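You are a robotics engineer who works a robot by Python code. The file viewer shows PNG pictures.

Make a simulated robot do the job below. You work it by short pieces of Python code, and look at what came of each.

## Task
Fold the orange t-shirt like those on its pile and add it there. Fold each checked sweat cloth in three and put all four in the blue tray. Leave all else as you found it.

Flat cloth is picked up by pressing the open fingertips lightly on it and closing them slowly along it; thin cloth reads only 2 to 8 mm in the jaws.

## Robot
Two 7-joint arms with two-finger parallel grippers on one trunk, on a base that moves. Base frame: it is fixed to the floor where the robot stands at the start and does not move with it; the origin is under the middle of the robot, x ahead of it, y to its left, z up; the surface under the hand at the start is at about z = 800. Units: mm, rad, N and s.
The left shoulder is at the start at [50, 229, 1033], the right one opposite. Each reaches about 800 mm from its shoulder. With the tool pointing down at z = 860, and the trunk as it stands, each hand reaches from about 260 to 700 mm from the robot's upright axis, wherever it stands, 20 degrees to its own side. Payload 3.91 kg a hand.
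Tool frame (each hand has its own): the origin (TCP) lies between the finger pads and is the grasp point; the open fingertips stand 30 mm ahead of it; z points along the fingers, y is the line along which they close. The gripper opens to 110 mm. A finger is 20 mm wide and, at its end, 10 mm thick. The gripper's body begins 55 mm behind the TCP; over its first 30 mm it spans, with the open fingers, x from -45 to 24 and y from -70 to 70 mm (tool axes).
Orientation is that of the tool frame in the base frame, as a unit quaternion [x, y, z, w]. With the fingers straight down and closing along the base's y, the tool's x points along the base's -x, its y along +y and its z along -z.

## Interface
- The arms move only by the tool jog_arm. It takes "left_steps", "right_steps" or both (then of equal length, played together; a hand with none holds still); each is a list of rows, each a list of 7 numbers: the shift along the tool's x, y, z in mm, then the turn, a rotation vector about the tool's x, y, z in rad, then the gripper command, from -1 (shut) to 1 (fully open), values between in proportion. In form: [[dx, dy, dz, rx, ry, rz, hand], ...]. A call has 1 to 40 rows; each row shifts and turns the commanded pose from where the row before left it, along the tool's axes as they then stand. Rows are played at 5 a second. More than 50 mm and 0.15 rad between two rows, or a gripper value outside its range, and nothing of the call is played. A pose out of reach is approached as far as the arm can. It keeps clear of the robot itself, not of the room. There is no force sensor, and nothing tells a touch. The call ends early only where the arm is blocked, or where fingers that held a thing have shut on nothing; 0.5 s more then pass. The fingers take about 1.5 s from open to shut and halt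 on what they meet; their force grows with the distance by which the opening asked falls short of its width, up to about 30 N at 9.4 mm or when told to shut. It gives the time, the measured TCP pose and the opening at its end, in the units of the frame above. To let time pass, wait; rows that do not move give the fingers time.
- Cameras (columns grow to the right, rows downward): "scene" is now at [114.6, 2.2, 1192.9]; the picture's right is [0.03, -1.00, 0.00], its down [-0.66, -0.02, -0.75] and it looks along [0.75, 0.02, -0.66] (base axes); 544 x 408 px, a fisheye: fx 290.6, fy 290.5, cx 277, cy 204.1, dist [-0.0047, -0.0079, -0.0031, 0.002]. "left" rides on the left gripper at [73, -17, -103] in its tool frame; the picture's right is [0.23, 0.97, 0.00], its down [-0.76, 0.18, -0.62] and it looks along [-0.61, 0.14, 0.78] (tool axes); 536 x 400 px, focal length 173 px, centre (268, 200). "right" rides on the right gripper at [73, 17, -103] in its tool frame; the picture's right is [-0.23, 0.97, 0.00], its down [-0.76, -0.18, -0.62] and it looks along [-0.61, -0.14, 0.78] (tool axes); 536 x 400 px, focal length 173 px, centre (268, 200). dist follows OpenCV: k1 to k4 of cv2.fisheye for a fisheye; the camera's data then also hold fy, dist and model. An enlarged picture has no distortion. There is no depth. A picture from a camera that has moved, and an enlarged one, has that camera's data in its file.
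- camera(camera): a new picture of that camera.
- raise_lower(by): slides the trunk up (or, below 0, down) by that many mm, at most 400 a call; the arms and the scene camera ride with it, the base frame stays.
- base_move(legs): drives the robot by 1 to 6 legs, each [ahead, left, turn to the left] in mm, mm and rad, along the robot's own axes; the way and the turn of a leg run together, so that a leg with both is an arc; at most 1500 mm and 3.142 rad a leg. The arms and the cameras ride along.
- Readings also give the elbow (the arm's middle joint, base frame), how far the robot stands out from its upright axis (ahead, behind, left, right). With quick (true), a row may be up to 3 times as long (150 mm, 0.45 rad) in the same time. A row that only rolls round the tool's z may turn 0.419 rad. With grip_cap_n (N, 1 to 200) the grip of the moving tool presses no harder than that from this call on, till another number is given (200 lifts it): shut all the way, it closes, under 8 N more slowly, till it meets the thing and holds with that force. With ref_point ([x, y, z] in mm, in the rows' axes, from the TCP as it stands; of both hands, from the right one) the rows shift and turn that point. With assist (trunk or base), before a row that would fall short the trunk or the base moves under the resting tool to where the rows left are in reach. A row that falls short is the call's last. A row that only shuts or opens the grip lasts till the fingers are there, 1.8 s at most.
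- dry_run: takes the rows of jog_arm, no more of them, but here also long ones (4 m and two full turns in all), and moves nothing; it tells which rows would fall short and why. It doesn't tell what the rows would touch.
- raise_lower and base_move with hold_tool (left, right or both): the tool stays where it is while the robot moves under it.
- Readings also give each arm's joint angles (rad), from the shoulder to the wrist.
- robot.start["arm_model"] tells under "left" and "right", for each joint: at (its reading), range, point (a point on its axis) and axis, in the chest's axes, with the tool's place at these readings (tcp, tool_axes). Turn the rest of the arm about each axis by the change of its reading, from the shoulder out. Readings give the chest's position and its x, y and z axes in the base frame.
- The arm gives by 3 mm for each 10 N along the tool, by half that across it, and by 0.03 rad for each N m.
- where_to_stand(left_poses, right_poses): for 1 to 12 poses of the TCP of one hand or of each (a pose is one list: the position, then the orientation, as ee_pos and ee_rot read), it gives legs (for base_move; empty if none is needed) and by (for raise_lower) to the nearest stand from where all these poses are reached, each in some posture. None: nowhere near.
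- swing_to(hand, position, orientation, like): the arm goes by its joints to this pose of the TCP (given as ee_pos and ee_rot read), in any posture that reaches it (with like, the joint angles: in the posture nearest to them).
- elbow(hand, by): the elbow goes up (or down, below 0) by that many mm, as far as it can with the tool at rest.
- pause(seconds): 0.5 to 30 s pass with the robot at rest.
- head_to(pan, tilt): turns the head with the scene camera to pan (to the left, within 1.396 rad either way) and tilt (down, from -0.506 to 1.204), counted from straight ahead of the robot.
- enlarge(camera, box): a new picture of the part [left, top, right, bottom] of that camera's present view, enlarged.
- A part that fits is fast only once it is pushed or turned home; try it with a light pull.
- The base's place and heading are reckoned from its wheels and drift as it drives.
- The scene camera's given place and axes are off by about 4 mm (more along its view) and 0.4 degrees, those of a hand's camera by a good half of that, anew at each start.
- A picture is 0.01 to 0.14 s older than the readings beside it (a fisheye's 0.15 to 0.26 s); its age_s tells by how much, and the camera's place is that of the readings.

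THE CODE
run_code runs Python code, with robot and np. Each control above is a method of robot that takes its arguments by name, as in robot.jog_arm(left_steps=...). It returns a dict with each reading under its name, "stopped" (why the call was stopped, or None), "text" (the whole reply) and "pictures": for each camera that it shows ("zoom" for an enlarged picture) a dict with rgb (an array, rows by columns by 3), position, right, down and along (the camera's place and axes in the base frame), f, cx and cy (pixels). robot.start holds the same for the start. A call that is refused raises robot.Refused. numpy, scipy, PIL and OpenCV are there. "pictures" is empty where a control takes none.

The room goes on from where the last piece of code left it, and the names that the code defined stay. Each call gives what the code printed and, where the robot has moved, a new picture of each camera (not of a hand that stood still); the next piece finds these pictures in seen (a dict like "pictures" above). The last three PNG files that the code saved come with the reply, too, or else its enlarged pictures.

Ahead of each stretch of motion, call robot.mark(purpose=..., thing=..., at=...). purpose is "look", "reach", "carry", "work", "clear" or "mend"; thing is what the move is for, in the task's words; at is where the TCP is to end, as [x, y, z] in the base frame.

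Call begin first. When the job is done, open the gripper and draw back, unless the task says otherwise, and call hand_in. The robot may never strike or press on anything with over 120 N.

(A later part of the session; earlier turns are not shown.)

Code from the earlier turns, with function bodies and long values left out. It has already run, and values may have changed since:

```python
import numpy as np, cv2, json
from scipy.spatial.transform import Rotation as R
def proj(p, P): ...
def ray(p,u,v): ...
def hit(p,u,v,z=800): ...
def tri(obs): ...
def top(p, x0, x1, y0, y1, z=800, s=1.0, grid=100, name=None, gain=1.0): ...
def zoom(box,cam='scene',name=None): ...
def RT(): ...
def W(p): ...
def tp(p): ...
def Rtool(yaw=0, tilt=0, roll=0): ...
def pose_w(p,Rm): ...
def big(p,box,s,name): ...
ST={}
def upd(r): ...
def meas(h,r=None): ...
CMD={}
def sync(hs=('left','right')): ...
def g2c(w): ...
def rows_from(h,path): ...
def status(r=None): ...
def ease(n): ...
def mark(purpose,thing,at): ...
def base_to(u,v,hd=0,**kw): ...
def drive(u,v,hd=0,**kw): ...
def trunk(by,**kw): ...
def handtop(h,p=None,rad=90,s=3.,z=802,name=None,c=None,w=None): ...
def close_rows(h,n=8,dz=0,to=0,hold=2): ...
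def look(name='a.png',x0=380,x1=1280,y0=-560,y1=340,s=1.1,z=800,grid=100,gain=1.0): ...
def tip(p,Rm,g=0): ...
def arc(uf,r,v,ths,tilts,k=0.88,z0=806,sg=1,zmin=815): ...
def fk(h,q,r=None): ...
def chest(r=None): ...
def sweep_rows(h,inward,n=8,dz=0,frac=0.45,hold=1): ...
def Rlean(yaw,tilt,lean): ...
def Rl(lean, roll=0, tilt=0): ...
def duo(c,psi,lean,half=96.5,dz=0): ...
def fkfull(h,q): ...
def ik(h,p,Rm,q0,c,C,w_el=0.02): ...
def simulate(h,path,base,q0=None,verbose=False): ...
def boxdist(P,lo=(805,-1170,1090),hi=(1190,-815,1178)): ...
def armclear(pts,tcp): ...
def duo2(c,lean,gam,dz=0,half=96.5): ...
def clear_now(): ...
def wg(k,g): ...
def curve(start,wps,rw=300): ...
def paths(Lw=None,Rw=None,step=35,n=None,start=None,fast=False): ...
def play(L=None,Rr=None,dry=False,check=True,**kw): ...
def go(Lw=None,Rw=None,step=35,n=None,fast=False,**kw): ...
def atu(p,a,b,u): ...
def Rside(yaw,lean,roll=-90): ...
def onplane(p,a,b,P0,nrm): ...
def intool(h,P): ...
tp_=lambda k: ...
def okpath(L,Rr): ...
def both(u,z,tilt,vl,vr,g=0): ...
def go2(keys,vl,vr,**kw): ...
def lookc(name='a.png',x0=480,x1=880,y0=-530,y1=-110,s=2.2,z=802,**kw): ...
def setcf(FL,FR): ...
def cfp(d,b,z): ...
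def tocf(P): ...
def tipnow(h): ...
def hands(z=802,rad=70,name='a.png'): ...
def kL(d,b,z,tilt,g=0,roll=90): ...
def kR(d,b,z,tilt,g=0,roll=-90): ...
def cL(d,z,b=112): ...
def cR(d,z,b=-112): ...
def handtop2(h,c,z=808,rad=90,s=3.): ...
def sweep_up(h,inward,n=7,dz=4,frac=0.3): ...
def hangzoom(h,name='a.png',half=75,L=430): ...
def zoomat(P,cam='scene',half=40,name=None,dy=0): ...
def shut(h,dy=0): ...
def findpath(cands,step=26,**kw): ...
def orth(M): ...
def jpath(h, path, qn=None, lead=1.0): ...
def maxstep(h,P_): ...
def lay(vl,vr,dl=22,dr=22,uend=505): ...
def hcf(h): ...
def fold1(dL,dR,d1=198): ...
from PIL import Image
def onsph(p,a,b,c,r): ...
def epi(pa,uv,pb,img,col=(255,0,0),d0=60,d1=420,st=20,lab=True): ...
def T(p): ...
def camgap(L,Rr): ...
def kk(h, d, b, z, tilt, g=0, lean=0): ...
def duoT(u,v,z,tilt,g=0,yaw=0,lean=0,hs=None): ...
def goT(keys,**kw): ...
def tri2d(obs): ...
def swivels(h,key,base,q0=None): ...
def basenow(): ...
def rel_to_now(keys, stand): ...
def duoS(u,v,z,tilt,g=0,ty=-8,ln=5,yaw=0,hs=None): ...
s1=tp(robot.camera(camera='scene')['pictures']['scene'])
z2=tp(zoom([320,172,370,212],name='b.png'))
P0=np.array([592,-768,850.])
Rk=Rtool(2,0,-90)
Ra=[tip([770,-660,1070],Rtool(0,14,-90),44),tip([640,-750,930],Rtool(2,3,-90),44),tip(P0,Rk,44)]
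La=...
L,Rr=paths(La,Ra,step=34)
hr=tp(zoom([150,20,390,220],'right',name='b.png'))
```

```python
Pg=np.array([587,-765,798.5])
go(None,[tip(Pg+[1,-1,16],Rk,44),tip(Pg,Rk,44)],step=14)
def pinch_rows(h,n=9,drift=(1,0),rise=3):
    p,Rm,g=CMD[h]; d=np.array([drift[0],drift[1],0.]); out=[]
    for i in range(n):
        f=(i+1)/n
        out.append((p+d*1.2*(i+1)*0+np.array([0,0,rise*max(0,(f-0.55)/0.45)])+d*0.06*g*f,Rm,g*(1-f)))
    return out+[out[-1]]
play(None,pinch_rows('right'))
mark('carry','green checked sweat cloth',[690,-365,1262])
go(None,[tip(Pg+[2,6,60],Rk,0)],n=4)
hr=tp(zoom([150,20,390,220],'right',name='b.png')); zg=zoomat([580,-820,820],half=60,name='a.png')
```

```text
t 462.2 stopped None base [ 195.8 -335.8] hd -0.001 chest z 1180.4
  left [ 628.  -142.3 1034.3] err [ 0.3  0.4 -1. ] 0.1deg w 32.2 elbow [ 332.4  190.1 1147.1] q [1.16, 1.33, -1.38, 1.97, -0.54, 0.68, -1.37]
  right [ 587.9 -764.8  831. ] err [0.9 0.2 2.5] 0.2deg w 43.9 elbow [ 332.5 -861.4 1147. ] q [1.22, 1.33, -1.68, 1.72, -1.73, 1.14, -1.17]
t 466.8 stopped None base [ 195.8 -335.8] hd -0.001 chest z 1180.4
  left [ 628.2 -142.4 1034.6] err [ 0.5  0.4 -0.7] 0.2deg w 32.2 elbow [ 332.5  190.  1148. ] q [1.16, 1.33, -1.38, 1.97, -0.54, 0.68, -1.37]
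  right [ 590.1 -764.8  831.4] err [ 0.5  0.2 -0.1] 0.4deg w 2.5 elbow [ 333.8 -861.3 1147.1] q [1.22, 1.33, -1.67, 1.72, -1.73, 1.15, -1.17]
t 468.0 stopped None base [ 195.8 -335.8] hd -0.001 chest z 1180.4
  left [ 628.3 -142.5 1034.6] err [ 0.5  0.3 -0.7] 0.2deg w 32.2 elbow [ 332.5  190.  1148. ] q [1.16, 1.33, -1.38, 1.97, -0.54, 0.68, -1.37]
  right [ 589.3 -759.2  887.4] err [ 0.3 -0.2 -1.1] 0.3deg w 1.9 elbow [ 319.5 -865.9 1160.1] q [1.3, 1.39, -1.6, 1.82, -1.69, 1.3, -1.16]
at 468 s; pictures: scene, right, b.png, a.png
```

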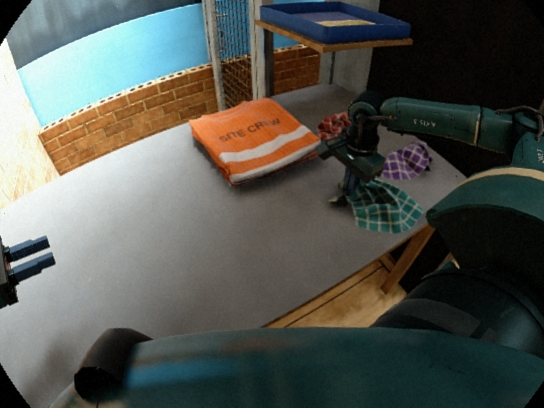

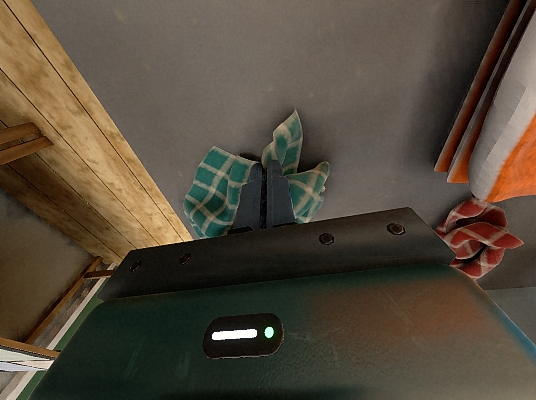

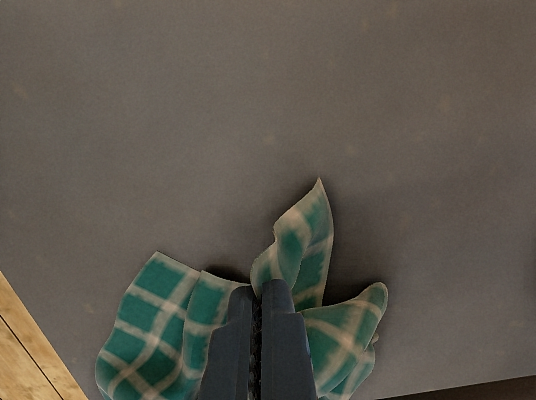

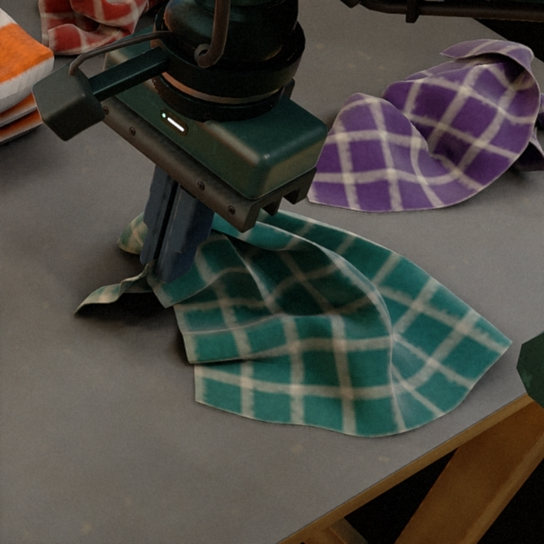

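```python
upd(robot.head_to(pan=0.05,tilt=0.72))
go(None,[tip([610,-700,980],Rtool(0,4,-90)),tip([660,-520,1150],Rtool(0,14,-90)),tip([690,-365,1225],Rtool(0,22,-90))],step=30)
upd(robot.pause(seconds=1.0))
ha=hangzoom('right'); hl=tp(zoom([150,0,390,200],'left',name='b.png')); hr=tp(zoom([150,60,350,230],'right',name='c.png'))
```

```text
t 473.9 stopped None base [ 195.8 -335.8] hd -0.001 chest z 1180.7
  left [ 628.4 -142.5 1034.5] err [ 0.7  0.2 -0.8] 0.2deg w 32.2 elbow [ 332.5  190.  1148. ] q [1.16, 1.33, -1.38, 1.97, -0.54, 0.68, -1.37]
  right [ 679.6 -363.9 1251.3] err [ 0.8  1.1 -1.5] 0.3deg w 1.9 elbow [ 511.2 -630.  1329.1] q [2.07, 0.28, -1.44, 1.45, -1.48, 1.75, -0.38]
at 476 s; pictures: scene, right, a.png, b.png, c.png
```

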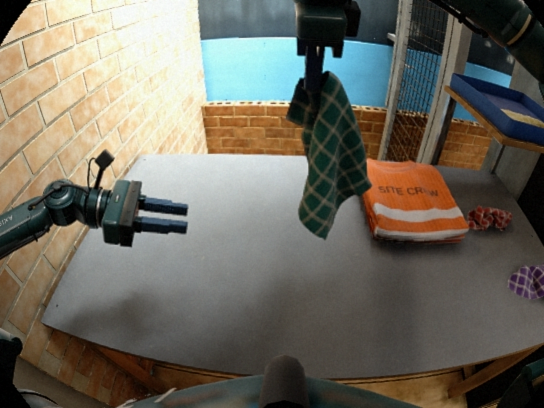

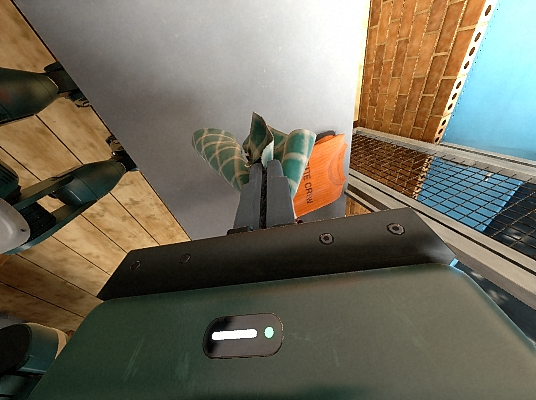

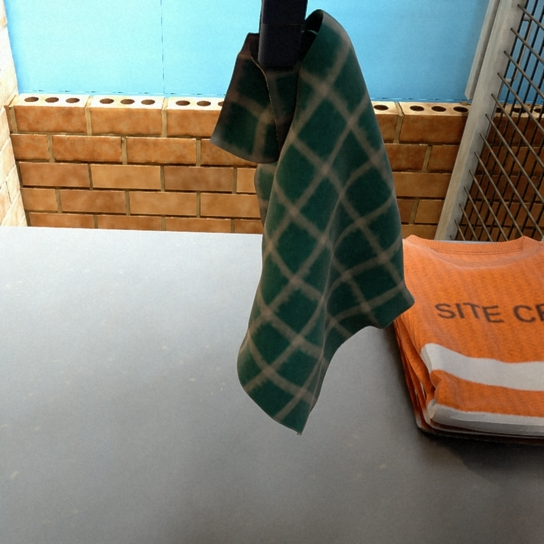

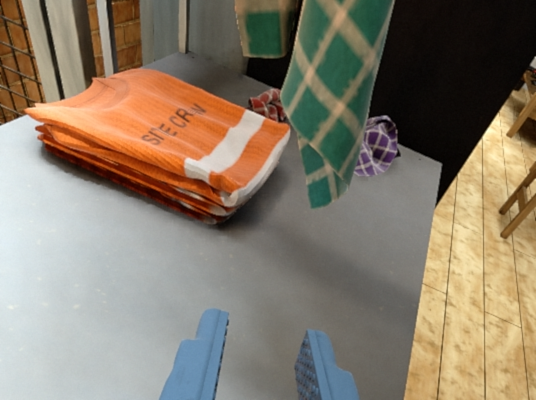

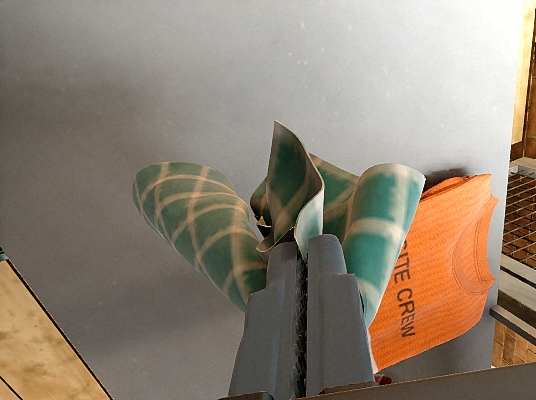

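```python
hb=tp(zoom([275,65,345,135],name='a.png')); h2=tp(zoom([232,100,302,180],'right',name='b.png'))
h3=tp(zoom([200,0,300,60],'left',name='c.png'))
```

```text
at 477 s; pictures: a.png, b.png, c.png
```

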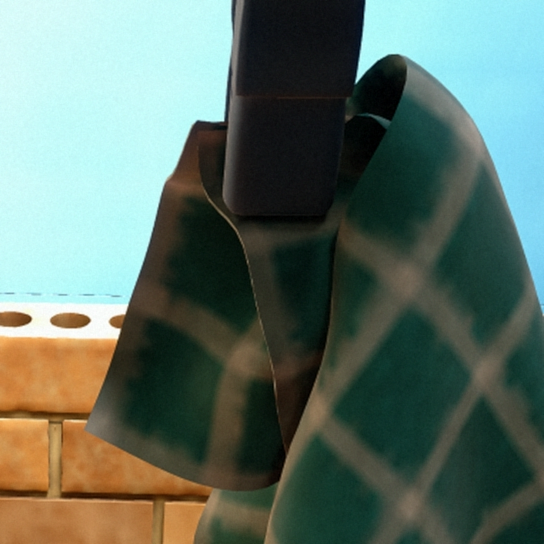

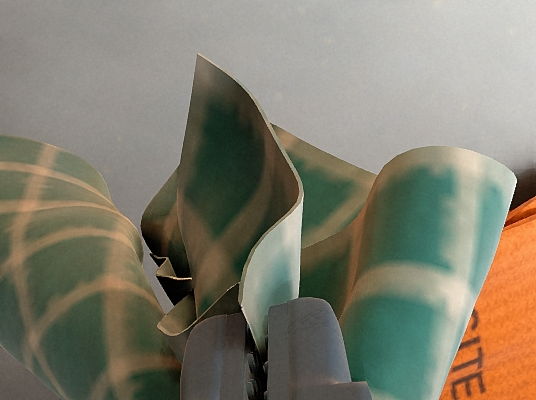

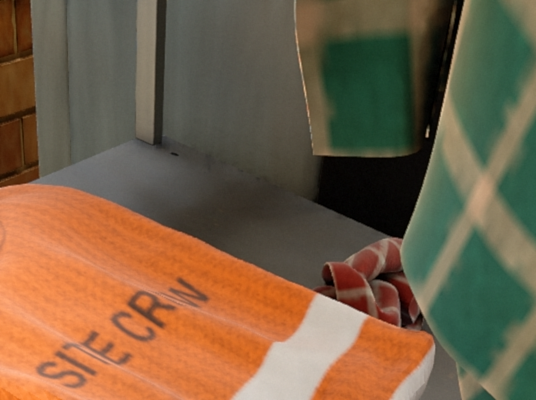

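```python
t_=tipnow('right'); print(t_)
for n_,a_,b_ in (('A',(86,430),(198,54)),('up1',(131,295),(265,115)),('up2',(166,182),(302,195)),('bot1',(222,488),(177,185)),('x',(240,360),(195,245))):
    X,e=tri([(hb,*a_),(h2,*b_)]); print(n_,X.round(),(X-t_).round(),np.round(e[0],1))
```

```text
[ 690.7 -364.4 1223.3]
A [ 708. -324. 1159.] [ 17.  40. -64.] 1.2
up1 [ 710. -333. 1189.] [ 19.  31. -35.] 0.8
up2 [ 705. -340. 1214.] [14. 25. -9.] 1.5
bot1 [ 698. -353. 1151.] [  7.  12. -73.] 0.8
x [ 691. -355. 1182.] [  1.   9. -41.] 0.2
at 477 s; pictures: none, as the robot has not moved
```

```python
Ac=np.array([708,-324,1159.]); Rg=Rside(-17,-75,90); tg=Ac+20*Rg[:,2]+12*Rg[:,0]+[1,0,0]
mark('reach','green checked sweat cloth',tg-30*Rg[:,2])
L,_=paths([tip([700,-215,1130],Rside(-5,-73,90),30),tip(tg-60*Rg[:,2],Rg,28)],None,step=26); print(okpath(L,None)); play(L,None)
hl=tp(zoom([200,50,340,180],'left',name='b.png')); hb=tp(zoom([260,60,345,145],name='a.png'))
```

```text
(True, 'every row is in reach')
t 479.5 stopped None base [ 195.8 -335.8] hd -0.001 chest z 1182.4
  left [ 728.7 -262.1 1187. ] err [ 0.8  0.2 -1.7] 0.1deg w 29.2 elbow [ 517.8   43.8 1178.1] q [1.54, 0.57, -1.31, 1.11, -0.44, 1.41, -1.32]
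  right [ 679.4 -364.  1251.1] err [ 0.7  1.  -1.7] 0.3deg w 1.9 elbow [ 511.1 -631.1 1329.9] q [2.07, 0.28, -1.44, 1.46, -1.48, 1.75, -0.37]
at 479 s; pictures: scene, left, b.png, a.png
```

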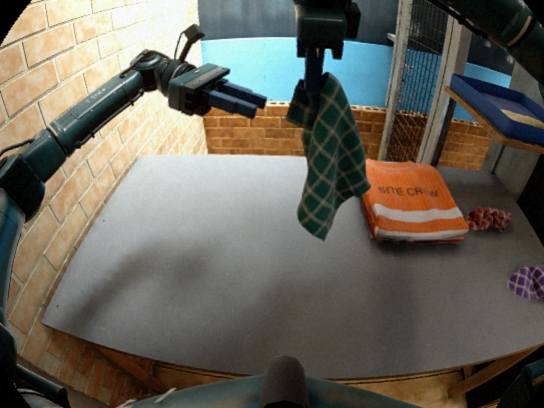

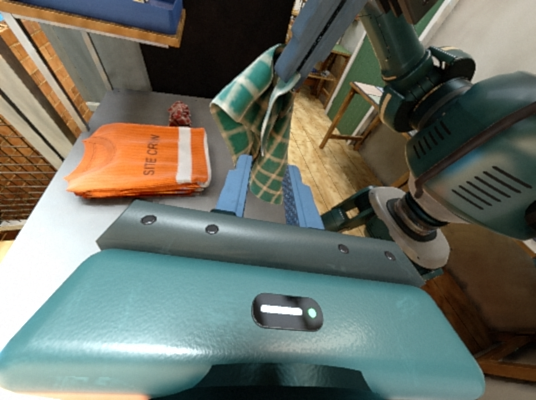

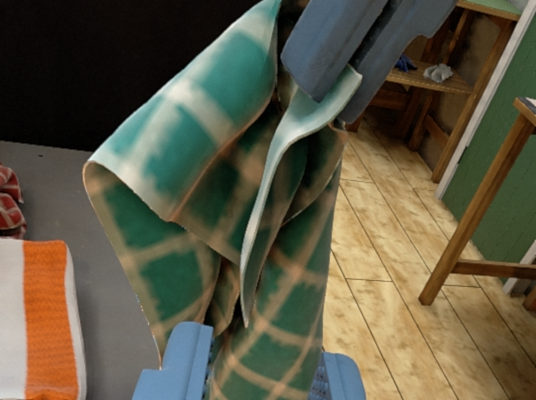

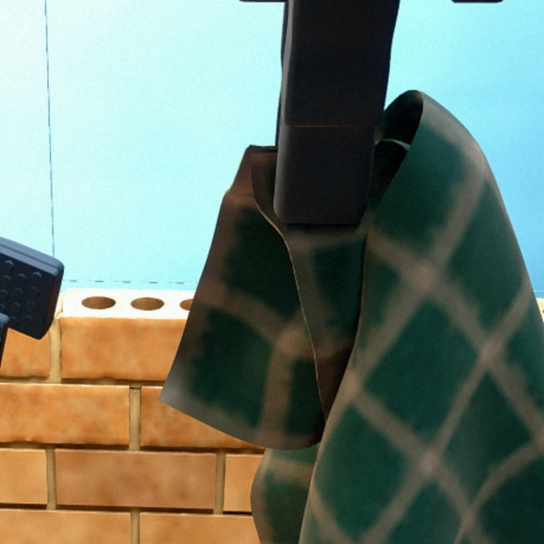

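```python
X,e=tri([(hb,160,398),(hl,247,328)]); it=intool('left',X); print(X,e,it)
p,Rm=meas('left')
def air_in(h,it,dz=20,dx=12,dy=0,g=28,close=True):
    p,Rm=meas(h); Rg=CMD[h][1]; tg=p+Rm@np.array([it[0]+dx,it[1]+dy,it[2]+dz])
    w=[tip(tg-25*Rg[:,2],Rg,g),tip(tg,Rg,g)]
    if np.dot(tg-25*Rg[:,2]-tp_(CMD[h]),Rg[:,2])<8: w=w[1:]
    return go(w,None,step=16) if h=='left' else go(None,w,step=16)
air_in('left',it)
hl2=tp(zoom([210,100,320,210],'left',name='b.png')); hb2=zoomat(X,half=30,name='a.png')
```

```text
[ 711.1 -325.4 1160.8] [3.554015954129939, 3.5540159541296354] [-8.3 -1.7 70.3]
t 481.3 stopped None base [ 195.8 -335.8] hd -0.001 chest z 1182.5
  left [ 713.6 -318.8 1174.4] err [ 0.6  0.3 -0.6] 0.2deg w 29.2 elbow [ 526.1   28.1 1169.9] q [1.51, 0.51, -1.32, 1.22, -0.47, 1.25, -1.28]
  right [ 679.5 -364.3 1251.2] err [ 0.7  0.7 -1.6] 0.3deg w 1.9 elbow [ 511.1 -631.1 1329.9] q [2.07, 0.28, -1.44, 1.46, -1.48, 1.75, -0.37]
at 481 s; pictures: scene, left, b.png, a.png
```

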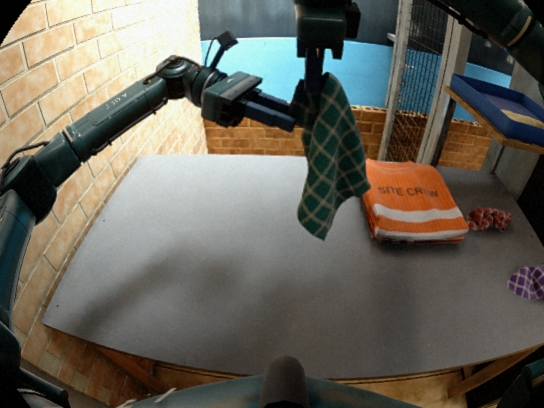

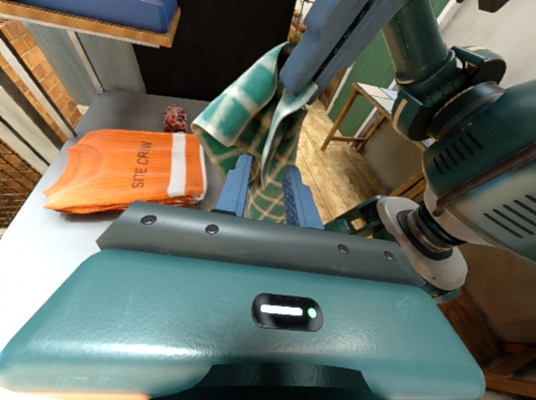

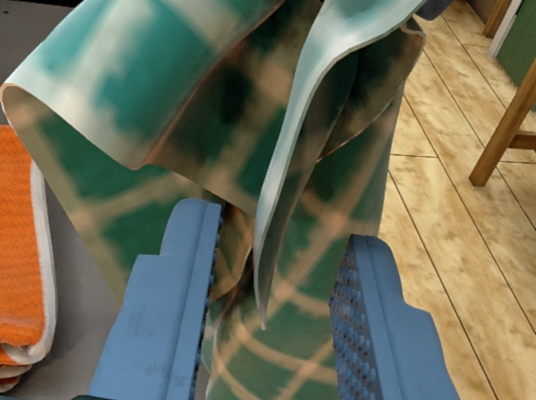

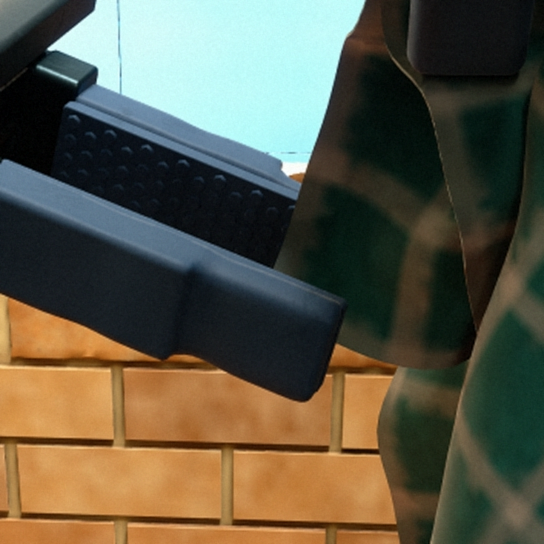

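```python
shut('left')
assert ST['r']['left_width']>0.8
tL=tp_(CMD['left']); tR=tp_(CMD['right'])
L1,R1=paths([tip(tL+[0,4,4],CMD['left'][1])],[tip(tR+[0,-4,8],CMD['right'][1],32)],n=3)
La=[tip([700,-325,1180],Rside(-12,-62,90)),tip([690,-295,1205],Rside(-5,-32,90)),tip([675,-275,1228],Rtool(0,12,90)),tip([670,-270,1232],Rtool(0,20,90))]
Ra=[tip([680,-440,1240],Rtool(0,16,-90),32),tip([650,-510,1170],Rside(-3,12),32),tip([600,-500,1060],Rside(-8,42),30),tip([590,-460,1005],Rside(-10,68),30)]
L2,R2=paths(La,Ra,step=28,start={'left':L1[-1],'right':R1[-1]}); print(len(L2),okpath(L1+L2,R1+R2),camgap(L1+L2,R1+R2))
```

```text
t 482.5 stopped None base [ 195.8 -335.8] hd -0.001 chest z 1182.4
  left [ 713.7 -318.8 1174.5] err [ 0.7  0.3 -0.5] 0.2deg w 1.8 elbow [ 526.1   28.1 1169.9] q [1.51, 0.51, -1.32, 1.22, -0.47, 1.25, -1.28]
  right [ 679.5 -364.3 1251.2] err [ 0.7  0.7 -1.6] 0.3deg w 1.9 elbow [ 511.1 -631.1 1329.9] q [2.07, 0.28, -1.44, 1.46, -1.48, 1.75, -0.37]
20 (True, 'every row is in reach') [143. 147. 189.]
at 483 s; pictures: scene, left
```

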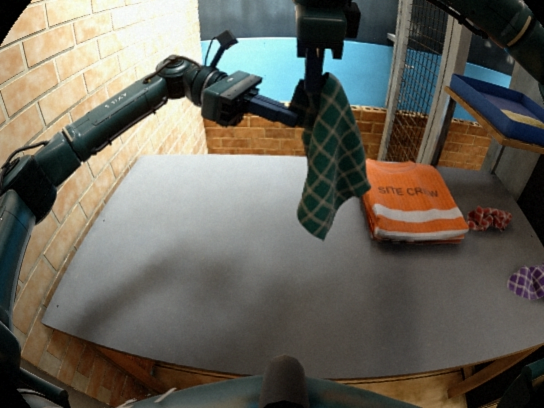

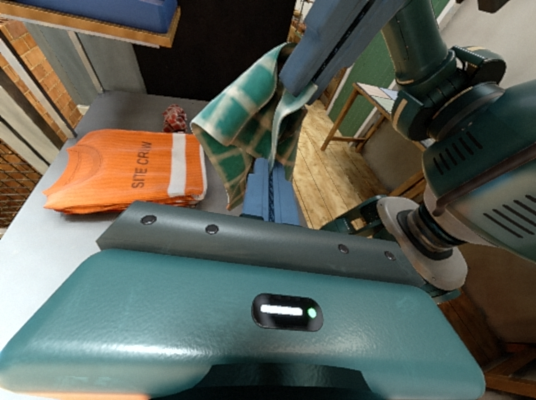

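```python
mark('reach','green checked sweat cloth',[585,-488,1016])
play(L1+L2,R1+R2); upd(robot.pause(seconds=1.0))
ha=hangzoom('left'); hr=tp(zoom([150,0,390,200],'right',name='b.png')); hl=tp(zoom([190,50,390,220],'left',name='c.png'))
```

```text
t 487.6 stopped None base [ 195.8 -335.8] hd -0.001 chest z 1180.5
  left [ 660.1 -268.8 1259.8] err [ 0.4  1.2 -0.4] 0.1deg w 1.8 elbow [ 455.9   -7.  1386.9] q [2.36, 0.39, -1.78, 1.55, -1.16, 1.55, -0.46]
  right [ 586.2 -487.3 1015.3] err [ 1.   0.1 -0.9] 0.1deg w 32.1 elbow [ 339.5 -859.4 1149. ] q [1.23, 1.31, -1.52, 2.1, -0.62, 0.59, -1.34]
at 490 s; pictures: scene, right, left, a.png, b.png, c.png
```

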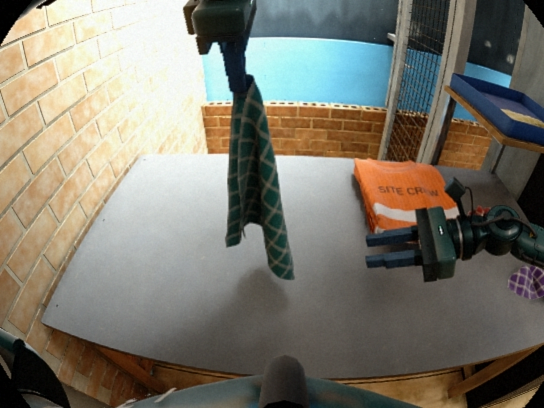

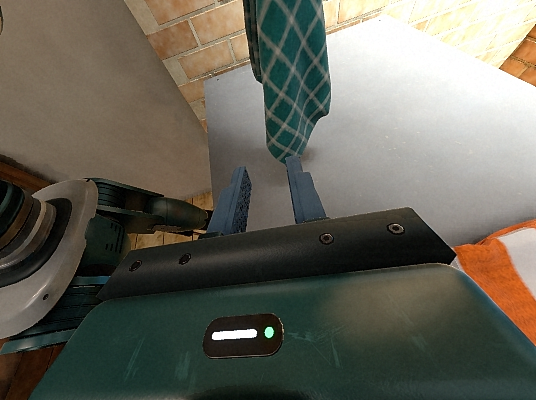

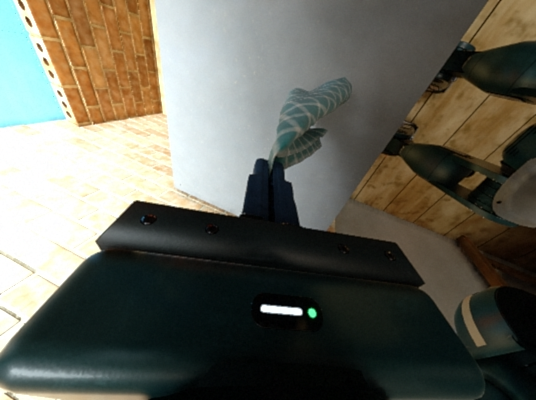

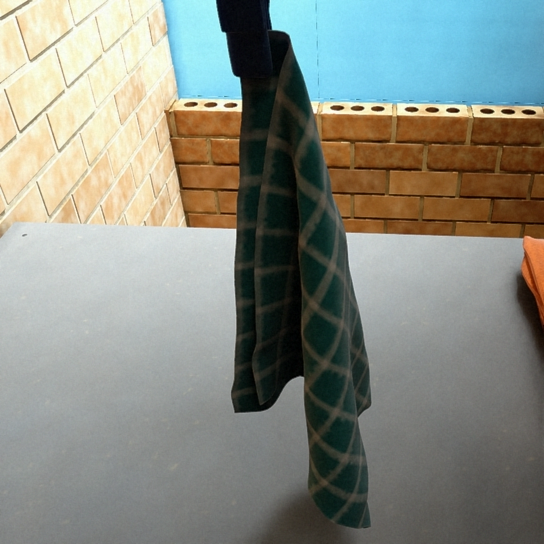

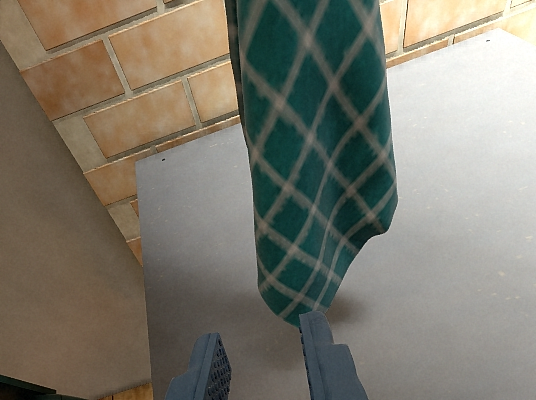

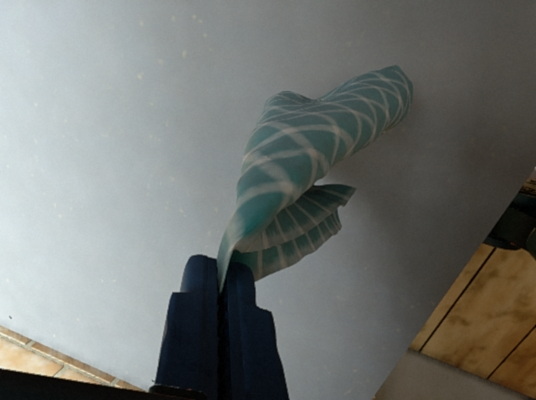

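```python
hb=tp(zoom([212,195,282,265],name='a.png')); h2=tp(zoom([272,105,342,175],'left',name='b.png')); h3=tp(zoom([215,65,275,135],name='c.png'))
```

```text
at 493 s; pictures: a.png, b.png, c.png
```

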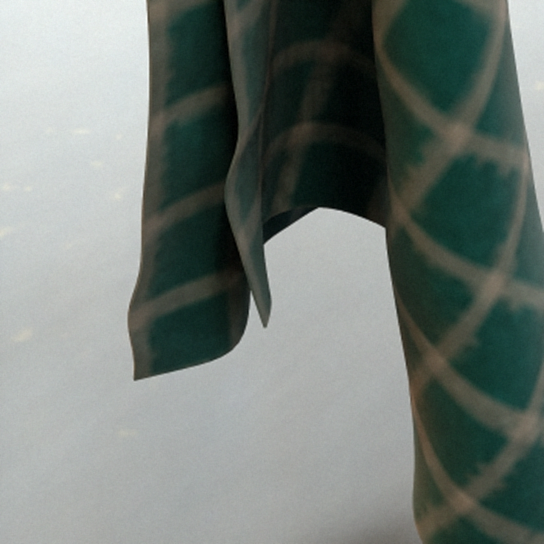

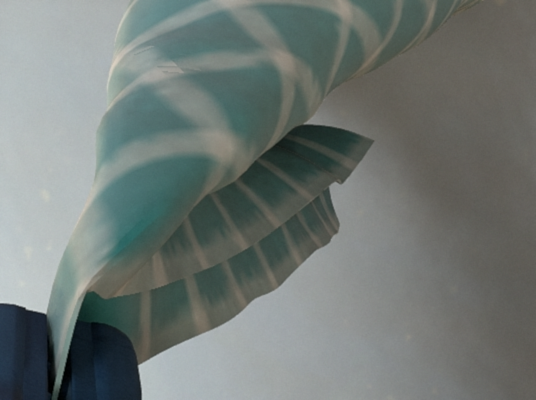

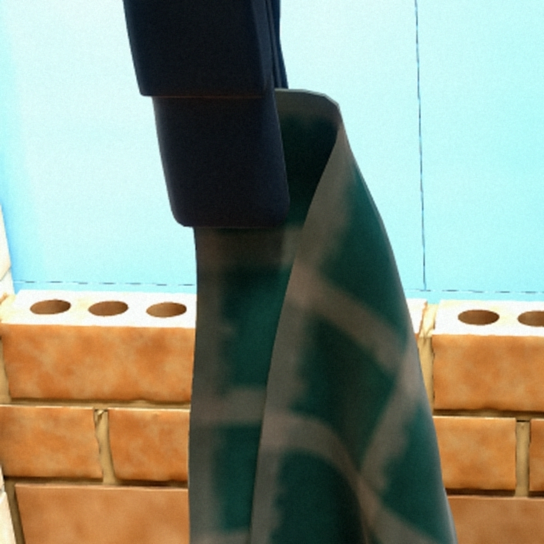

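```python
t_=tipnow('left'); print(t_)
for n_,a_,b_ in (('B',(265,327),(374,141)),('D',(135,380),(342,183)),('D?',(135,380),(339,229)),('Dup',(130,320),(339,229)),('Bup',(228,185),(322,190)),('Bbot',(264,245),(315,124)),('Bbot',(268,300),(340,128))):
    X,e=tri([(hb,*a_),(h2,*b_)]); print(n_,X.round(),(X-t_).round(),np.round(e[0],1))
print(tri([(ha,370,527),(hl,397,65)]),tri([(ha,371,403),(hr,397,200)]))
```

```text
[ 670.2 -268.8 1231.5]
B [ 634. -263.  975.] [ -37.    6. -256.] 0.9
D [ 638. -233.  947.] [ -32.   36. -284.] 6.7
D? [ 632. -227.  956.] [ -38.   42. -276.] 1.3
Dup [ 633. -231.  977.] [ -38.   38. -255.] 1.0
Bup [ 644. -253. 1013.] [ -27.   15. -219.] 1.3
Bbot [ 655. -261.  981.] [ -15.    7. -251.] 2.3
Bbot [ 646. -262.  971.] [ -24.    7. -261.] 1.3
(array([ 637. , -346. ,  833.1]), [8.206161293599976, 8.20616129360009]) (array([ 704.6, -333.3,  943.8]), [14.952590055968765, 14.95259005596862])
at 493 s; pictures: none, as the robot has not moved
```

```python
t0=tp_(CMD['left']); Bp=t_+R.from_euler('z',60,degrees=True).apply([-37,6,-256])
Rg=Rside(-25,83); tg=Bp+20*Rg[:,2]+12*Rg[:,0]
La=[tip(t0,Rtool(12,20,115)),tip(t0,Rtool(20,20,130))]
Ra=[tip([590,-420,998],Rside(-18,77),28),tip(tg-70*Rg[:,2],Rg,28)]
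mark('reach','green checked sweat cloth',tg-30*Rg[:,2])
go(La,Ra,step=26); upd(robot.pause(seconds=1.0))
hb=zoomat(Bp,half=35,name='a.png'); hr=tp(zoom([200,50,340,180],'right',name='b.png'))
```

```text
t 495.7 stopped None base [ 195.8 -335.8] hd -0.001 chest z 1181.7
  left [ 661.  -272.8 1259.9] err [ 0.6  0.7 -0.3] 0.3deg w 1.8 elbow [ 443.5  -39.5 1411.9] q [2.45, 0.28, -1.93, 1.49, -1.07, 1.55, 0.54]
  right [ 614.2 -367.9  996.1] err [ 0.6  0.6 -1. ] 0.4deg w 29.1 elbow [ 404.5 -805.9 1066. ] q [0.93, 0.95, -1.42, 2.13, -0.45, -0.05, -1.64]
at 498 s; pictures: scene, right, left, a.png, b.png
```

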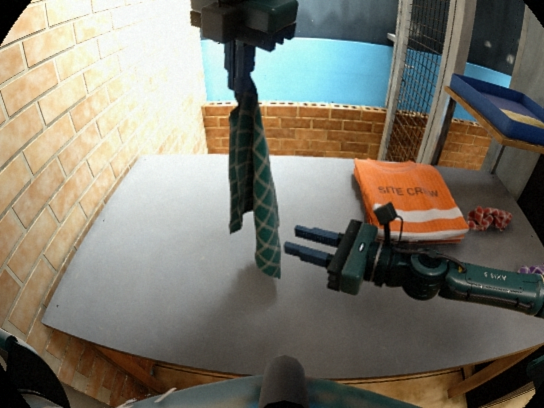

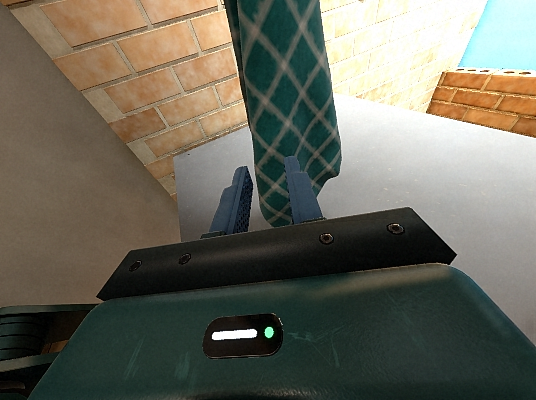

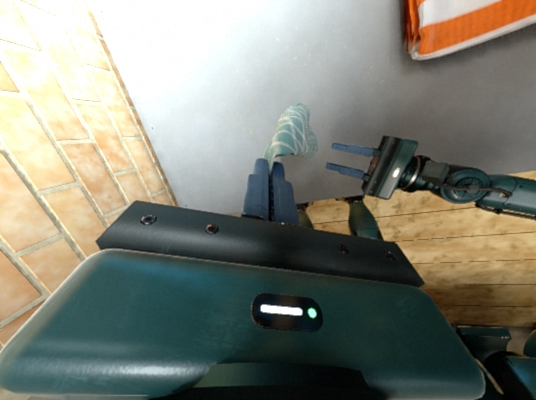

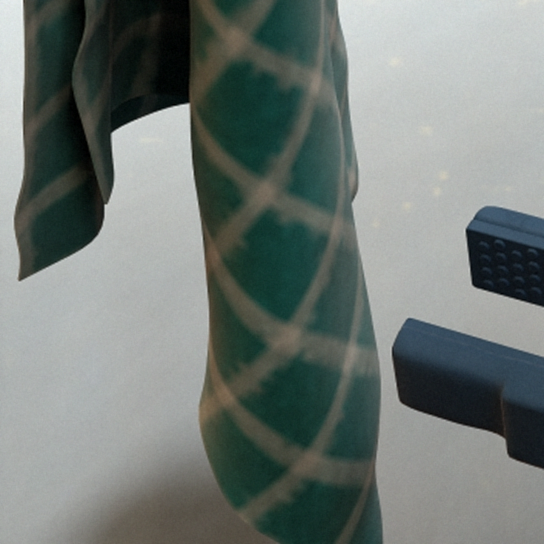

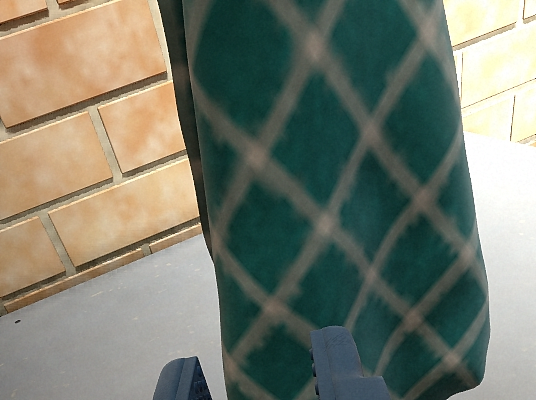

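```python
t_=tipnow('left'); print(t_)
print('B',onsph(hb,107,203,t_,259),'D',onsph(hb,20,280,t_,282))
h2=tp(zoom([225,20,285,130],'right',name='b.png')); h3=tp(zoom([255,90,335,170],'left',name='c.png'))
print(tri([(hb,107,203),(hr,213,262)]),tri([(hb,20,280),(hr,213,262)]))
for yw in (-55,-65,-75):
    Rg=Rside(yw,83); Bq=np.array([715,-275,976.]); tg=Bq+20*Rg[:,2]+12*Rg[:,0]
    _,Rr=paths(None,[tip([620,-335,990],Rside((yw-25)/2,83),28),tip(tg-70*Rg[:,2],Rg,28),tip(tg,Rg,28)],step=22); c,C=chest(); o=simulate('right',Rr,(c[0],c[1],0,c[2]))
    print(yw,okpath(None,Rr)[1][:200],np.round(o[-1][0],2),o[-1][2][3].round())
```

```text
[ 670.5 -269.3 1231.4]
B ([array([-256.,  -40.,    3.]), array([  -1.,   16., -259.])], 34122) D ([array([-279.,  -39.,   20.]), array([ -10.,   39., -279.])], 41891)
(array([ 646.7, -258.3,  993.2]), [2.1219360259478806, 2.1219360259477904]) (array([ 647.3, -234.9,  976.6]), [6.3251581804826325, 6.32515818048271])
-55 every row is in reach [ 0.9  0.4 -1.4  1.9 -0.4 -0.8 -1.8] [ 479. -679. 1011.]
-65 every row is in reach [ 0.9  0.3 -1.4  1.9 -0.4 -1.  -1.8] [ 475. -652.  990.]
-75 every row is in reach [ 0.8  0.2 -1.4  1.8 -0.5 -1.2 -1.8] [ 470. -619.  973.]
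at 498 s; pictures: scene, b.png, c.png
```

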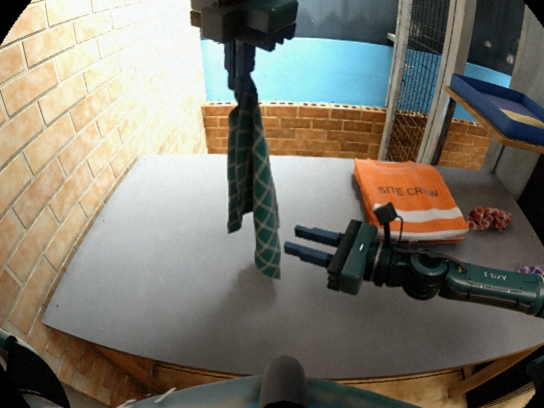

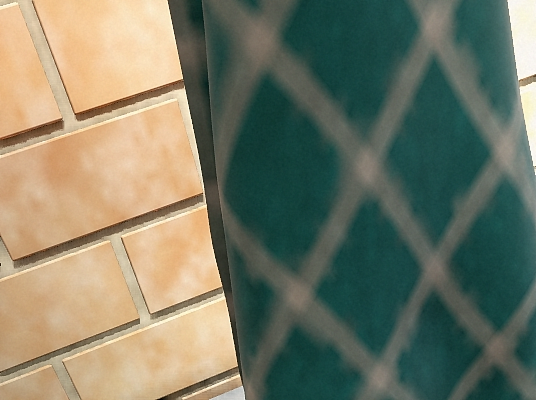

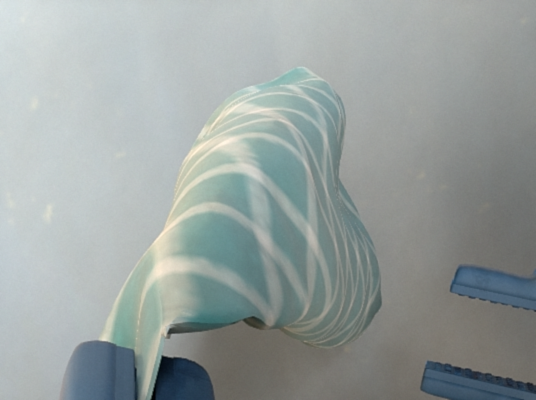

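```python
Rg=Rside(-76,83); Bp=np.array([739,-253,972.]); tg=Bp+20*Rg[:,2]+12*Rg[:,0]
La=[tip(t0+[45,0,0],Rtool(20,20,130)),tip(t0+[70,0,0],Rtool(20,20,130))]
Ra=[tip([630,-315,992],Rside(-50,83),26),tip(tg-100*Rg[:,2],Rg,26)]
mark('reach','green checked sweat cloth',tg-30*Rg[:,2])
go(La,Ra,step=26); upd(robot.pause(seconds=1.0))
hb=zoomat(Bp,half=35,name='a.png'); hr=tp(zoom([200,50,340,180],'right',name='b.png'))
```

```text
t 500.4 stopped None base [ 195.8 -335.8] hd -0.001 chest z 1181.0
  left [ 730.7 -271.7 1259.3] err [ 0.3  1.8 -0.9] 0.1deg w 1.8 elbow [ 471.6  -73.3 1392.2] q [2.35, 0.17, -1.98, 1.18, -1.11, 1.56, 0.35]
  right [ 635.4 -278.2  995.9] err [ 0.9  0.9 -1.4] 0.3deg w 26.1 elbow [ 451.6 -617.5  953.9] q [0.72, 0.23, -1.41, 2.03, -0.62, -1.41, -1.86]
at 502 s; pictures: scene, right, left, a.png, b.png
```

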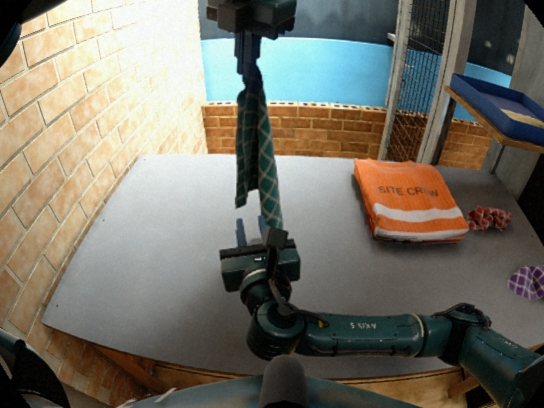

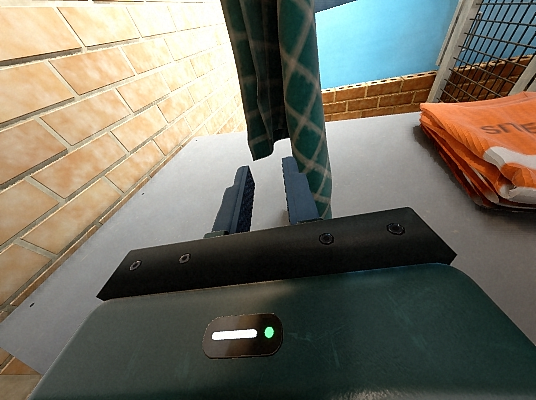

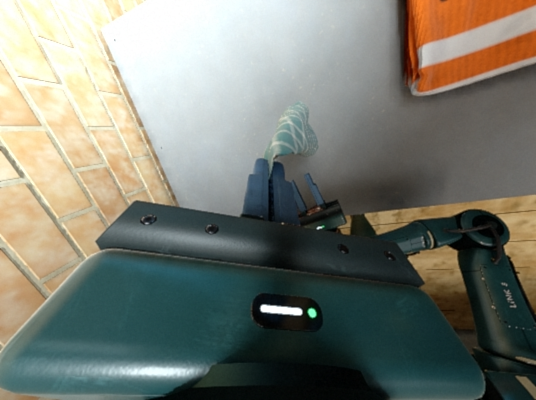

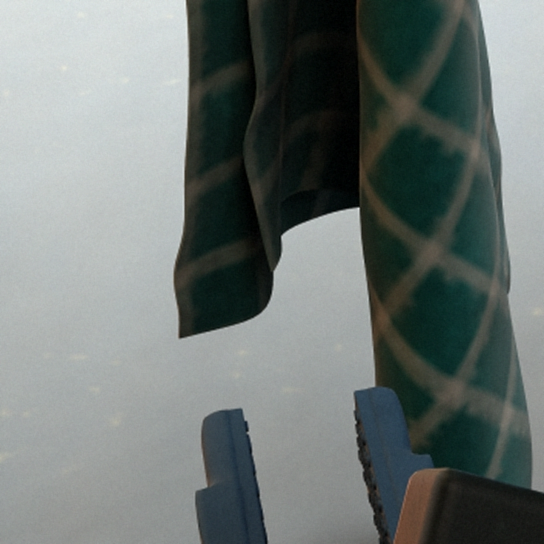

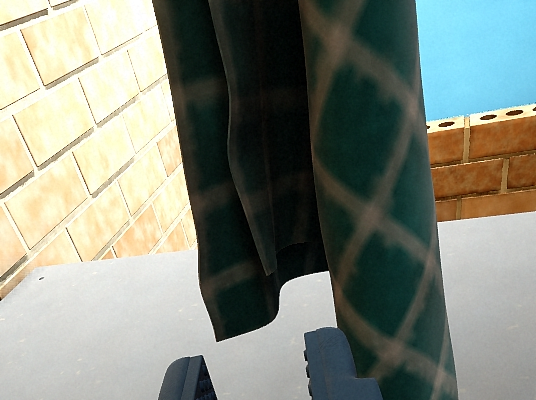

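```python
t_=tipnow('left'); print(t_)
def bright(p,name,g=0.5): Image.fromarray((255*(p['rgb']/255.)**g).astype(np.uint8)).save(name)
h2=tp(zoom([235,95,305,170],'right')); bright(h2,'b.png'); h1=tp(zoom([228,170,272,214])); bright(h1,'a.png')
for n_,a_,b_,r in (('B',(273,270),(268,274),259),('D',(180,338),(218,341),282),('Dbend',(268,305),(277,315),284),('Bup',(244,155),(228,150),222)):
    X,e=tri([(hb,*a_),(hr,*b_)]); S=onsph(hr,*b_,t_,r)[0][1]; S2=onsph(hb,*a_,t_,r)[0][1]; print(n_,(X-t_).round(),np.round(e[0],1),S,S2,intool('right',X).round(),intool('right',S2+t_).round())
```

```text
[ 740.2 -268.6 1231.2]
B [ -17.   12. -241.] 3.2 [  19.   21. -257.] [   1.   18. -258.] [ 5.  0. 90.] [-10.  -1. 111.]
D [  -9.   43. -273.] 2.7 [   2.   46. -278.] [  -7.   45. -278.] [-25. -28. 109.] [-30. -29. 113.]
Dbend [   0.   18. -268.] 3.2 [  26.   23. -282.] [  13.   23. -283.] [-20.  -1. 112.] [-33.  -3. 127.]
Bup [ -24.   14. -197.] 4.3 [  47.   35. -214.] [   4.   24. -221.] [48. -4. 79.] [ 28.  -6. 111.]
at 502 s; pictures: b.png, a.png
```

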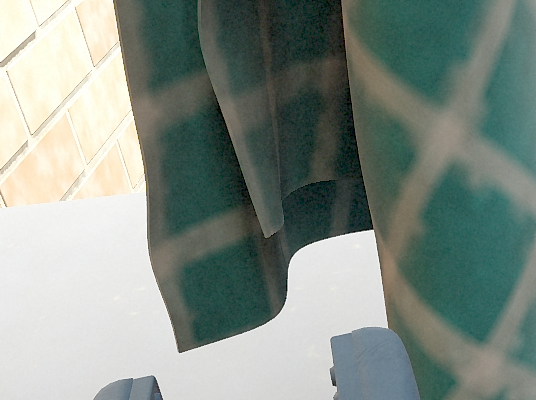

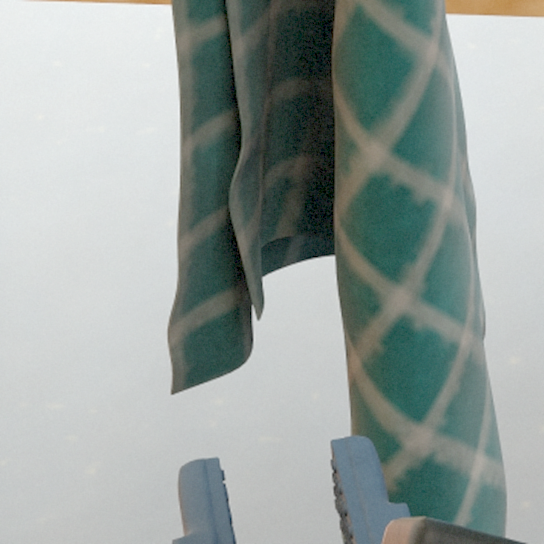

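```python
p,Rm=meas('right'); Rg=CMD['right'][1]; tg=p+Rm@np.array([13,1,78.])
go(None,[tip(tg,Rg,22)],step=16)
h3=tp(zoom([225,105,305,195],'right')); bright(h3,'b.png')
```

```text
t 503.2 stopped None base [ 195.8 -335.8] hd -0.001 chest z 1181.0
  left [ 730.6 -272.1 1259.3] err [ 0.2  1.4 -0.9] 0.1deg w 1.8 elbow [ 471.8  -73.3 1392.1] q [2.35, 0.17, -1.98, 1.18, -1.11, 1.56, 0.35]
  right [ 684.8 -267.  1002. ] err [ 1.5  0.4 -1.3] 0.3deg w 23.1 elbow [ 468.4 -604.5  968. ] q [0.79, 0.19, -1.35, 1.88, -0.54, -1.31, -1.85]
at 503 s; pictures: scene, right, b.png
```

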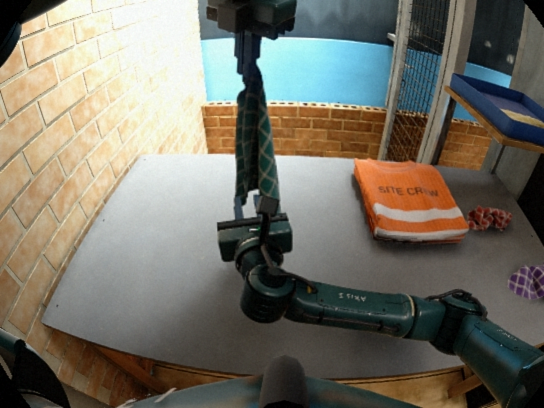

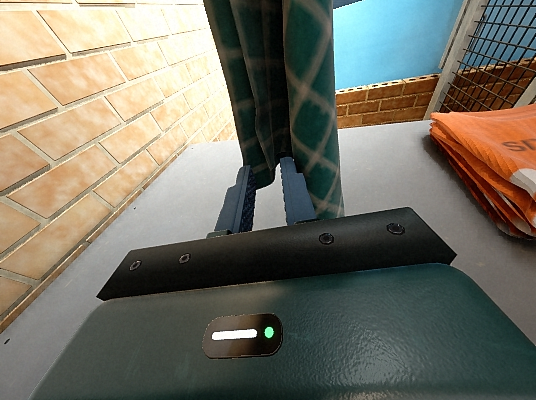

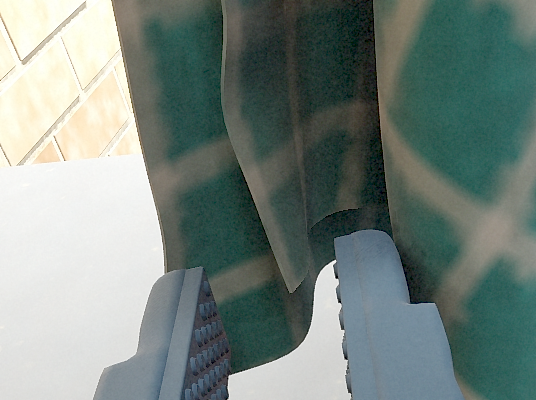

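```python
for n_,a_,b_ in (('B',(268,237),(292,293)),('Bup',(200,45),(222,112)),('Bbot',(283,225),(307,275)),('Dbend',(284,305),(305,337)),('Dstripe2',(150,112),(160,180)),('Dstripe2r',(210,85),(228,148)),('Dstripe1',(250,218),(270,265))):
    X,e=tri([(h2,*a_),(h3,*b_)]); print(n_,(X-t_).round(),np.round(e[0],1),intool('right',X).round())
```

```text
B [ -15.   11. -240.] 0.8 [-6.  1. 42.]
Bup [  -4.   19. -205.] 0.9 [31. -5. 51.]
Bbot [  -6.   10. -243.] 0.7 [-7.  4. 52.]
Dbend [   1.   16. -266.] 1.0 [-30.  -1.  62.]
Dstripe2 [ -21.   27. -209.] 2.0 [ 25. -16.  37.]
Dstripe2r [  -4.   19. -212.] 1.3 [23. -5. 51.]
Dstripe1 [  -3.   18. -242.] 1.2 [-6. -4. 56.]
at 503 s; pictures: none, as the robot has not moved
```

```python
p,Rm=meas('right'); tg=p+Rm@np.array([5,0,60.])
go(None,[tip(tg,Rg,17)],n=4)
h4=tp(zoom([225,115,305,205],'right')); bright(h4,'b.png')
```

```text
t 504.6 stopped None base [ 195.8 -335.8] hd -0.001 chest z 1181.0
  left [ 730.6 -272.2 1259.4] err [ 0.2  1.3 -0.8] 0.1deg w 1.8 elbow [ 472.   -72.4 1392.2] q [2.35, 0.17, -1.98, 1.18, -1.11, 1.56, 0.35]
  right [ 715.5 -260.2 1002.4] err [ 1.1 -0.3 -1. ] 0.3deg w 17.1 elbow [ 478.1 -596.2  975.9] q [0.83, 0.16, -1.32, 1.77, -0.51, -1.24, -1.84]
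at 505 s; pictures: scene, right, b.png
```

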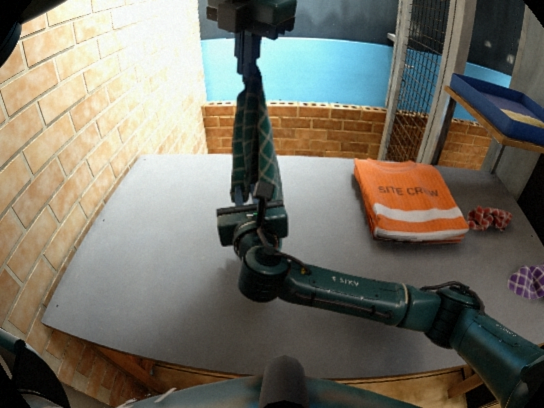

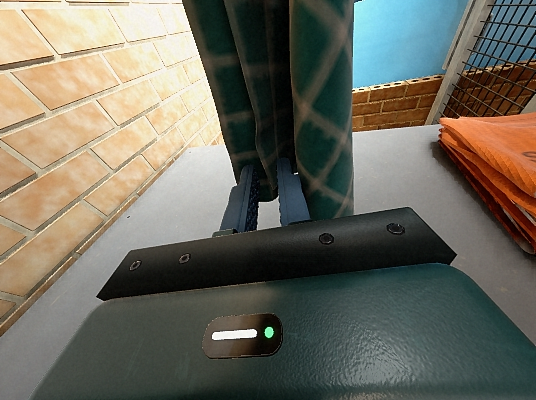

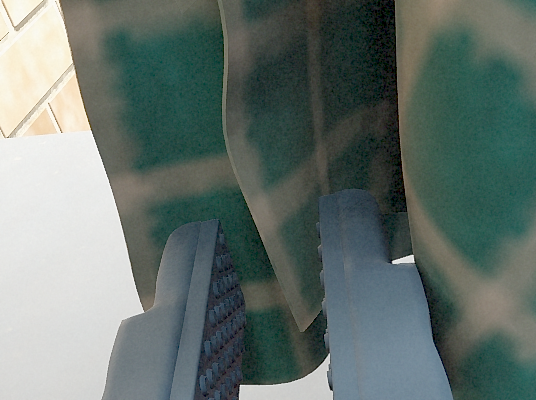

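```python
Bz=t_[2]-240
for n_,uv,z in (('B',(303,332),Bz),('Bup',(226,140),t_[2]-205),('Dbend',(322,368),t_[2]-266)): print(n_,intool('right',hit(h4,*uv,z)).round())
```

```text
B [-9.  1. 16.]
Bup [27. -4. 23.]
Dbend [-33.   1.  35.]
at 505 s; pictures: none, as the robot has not moved
```

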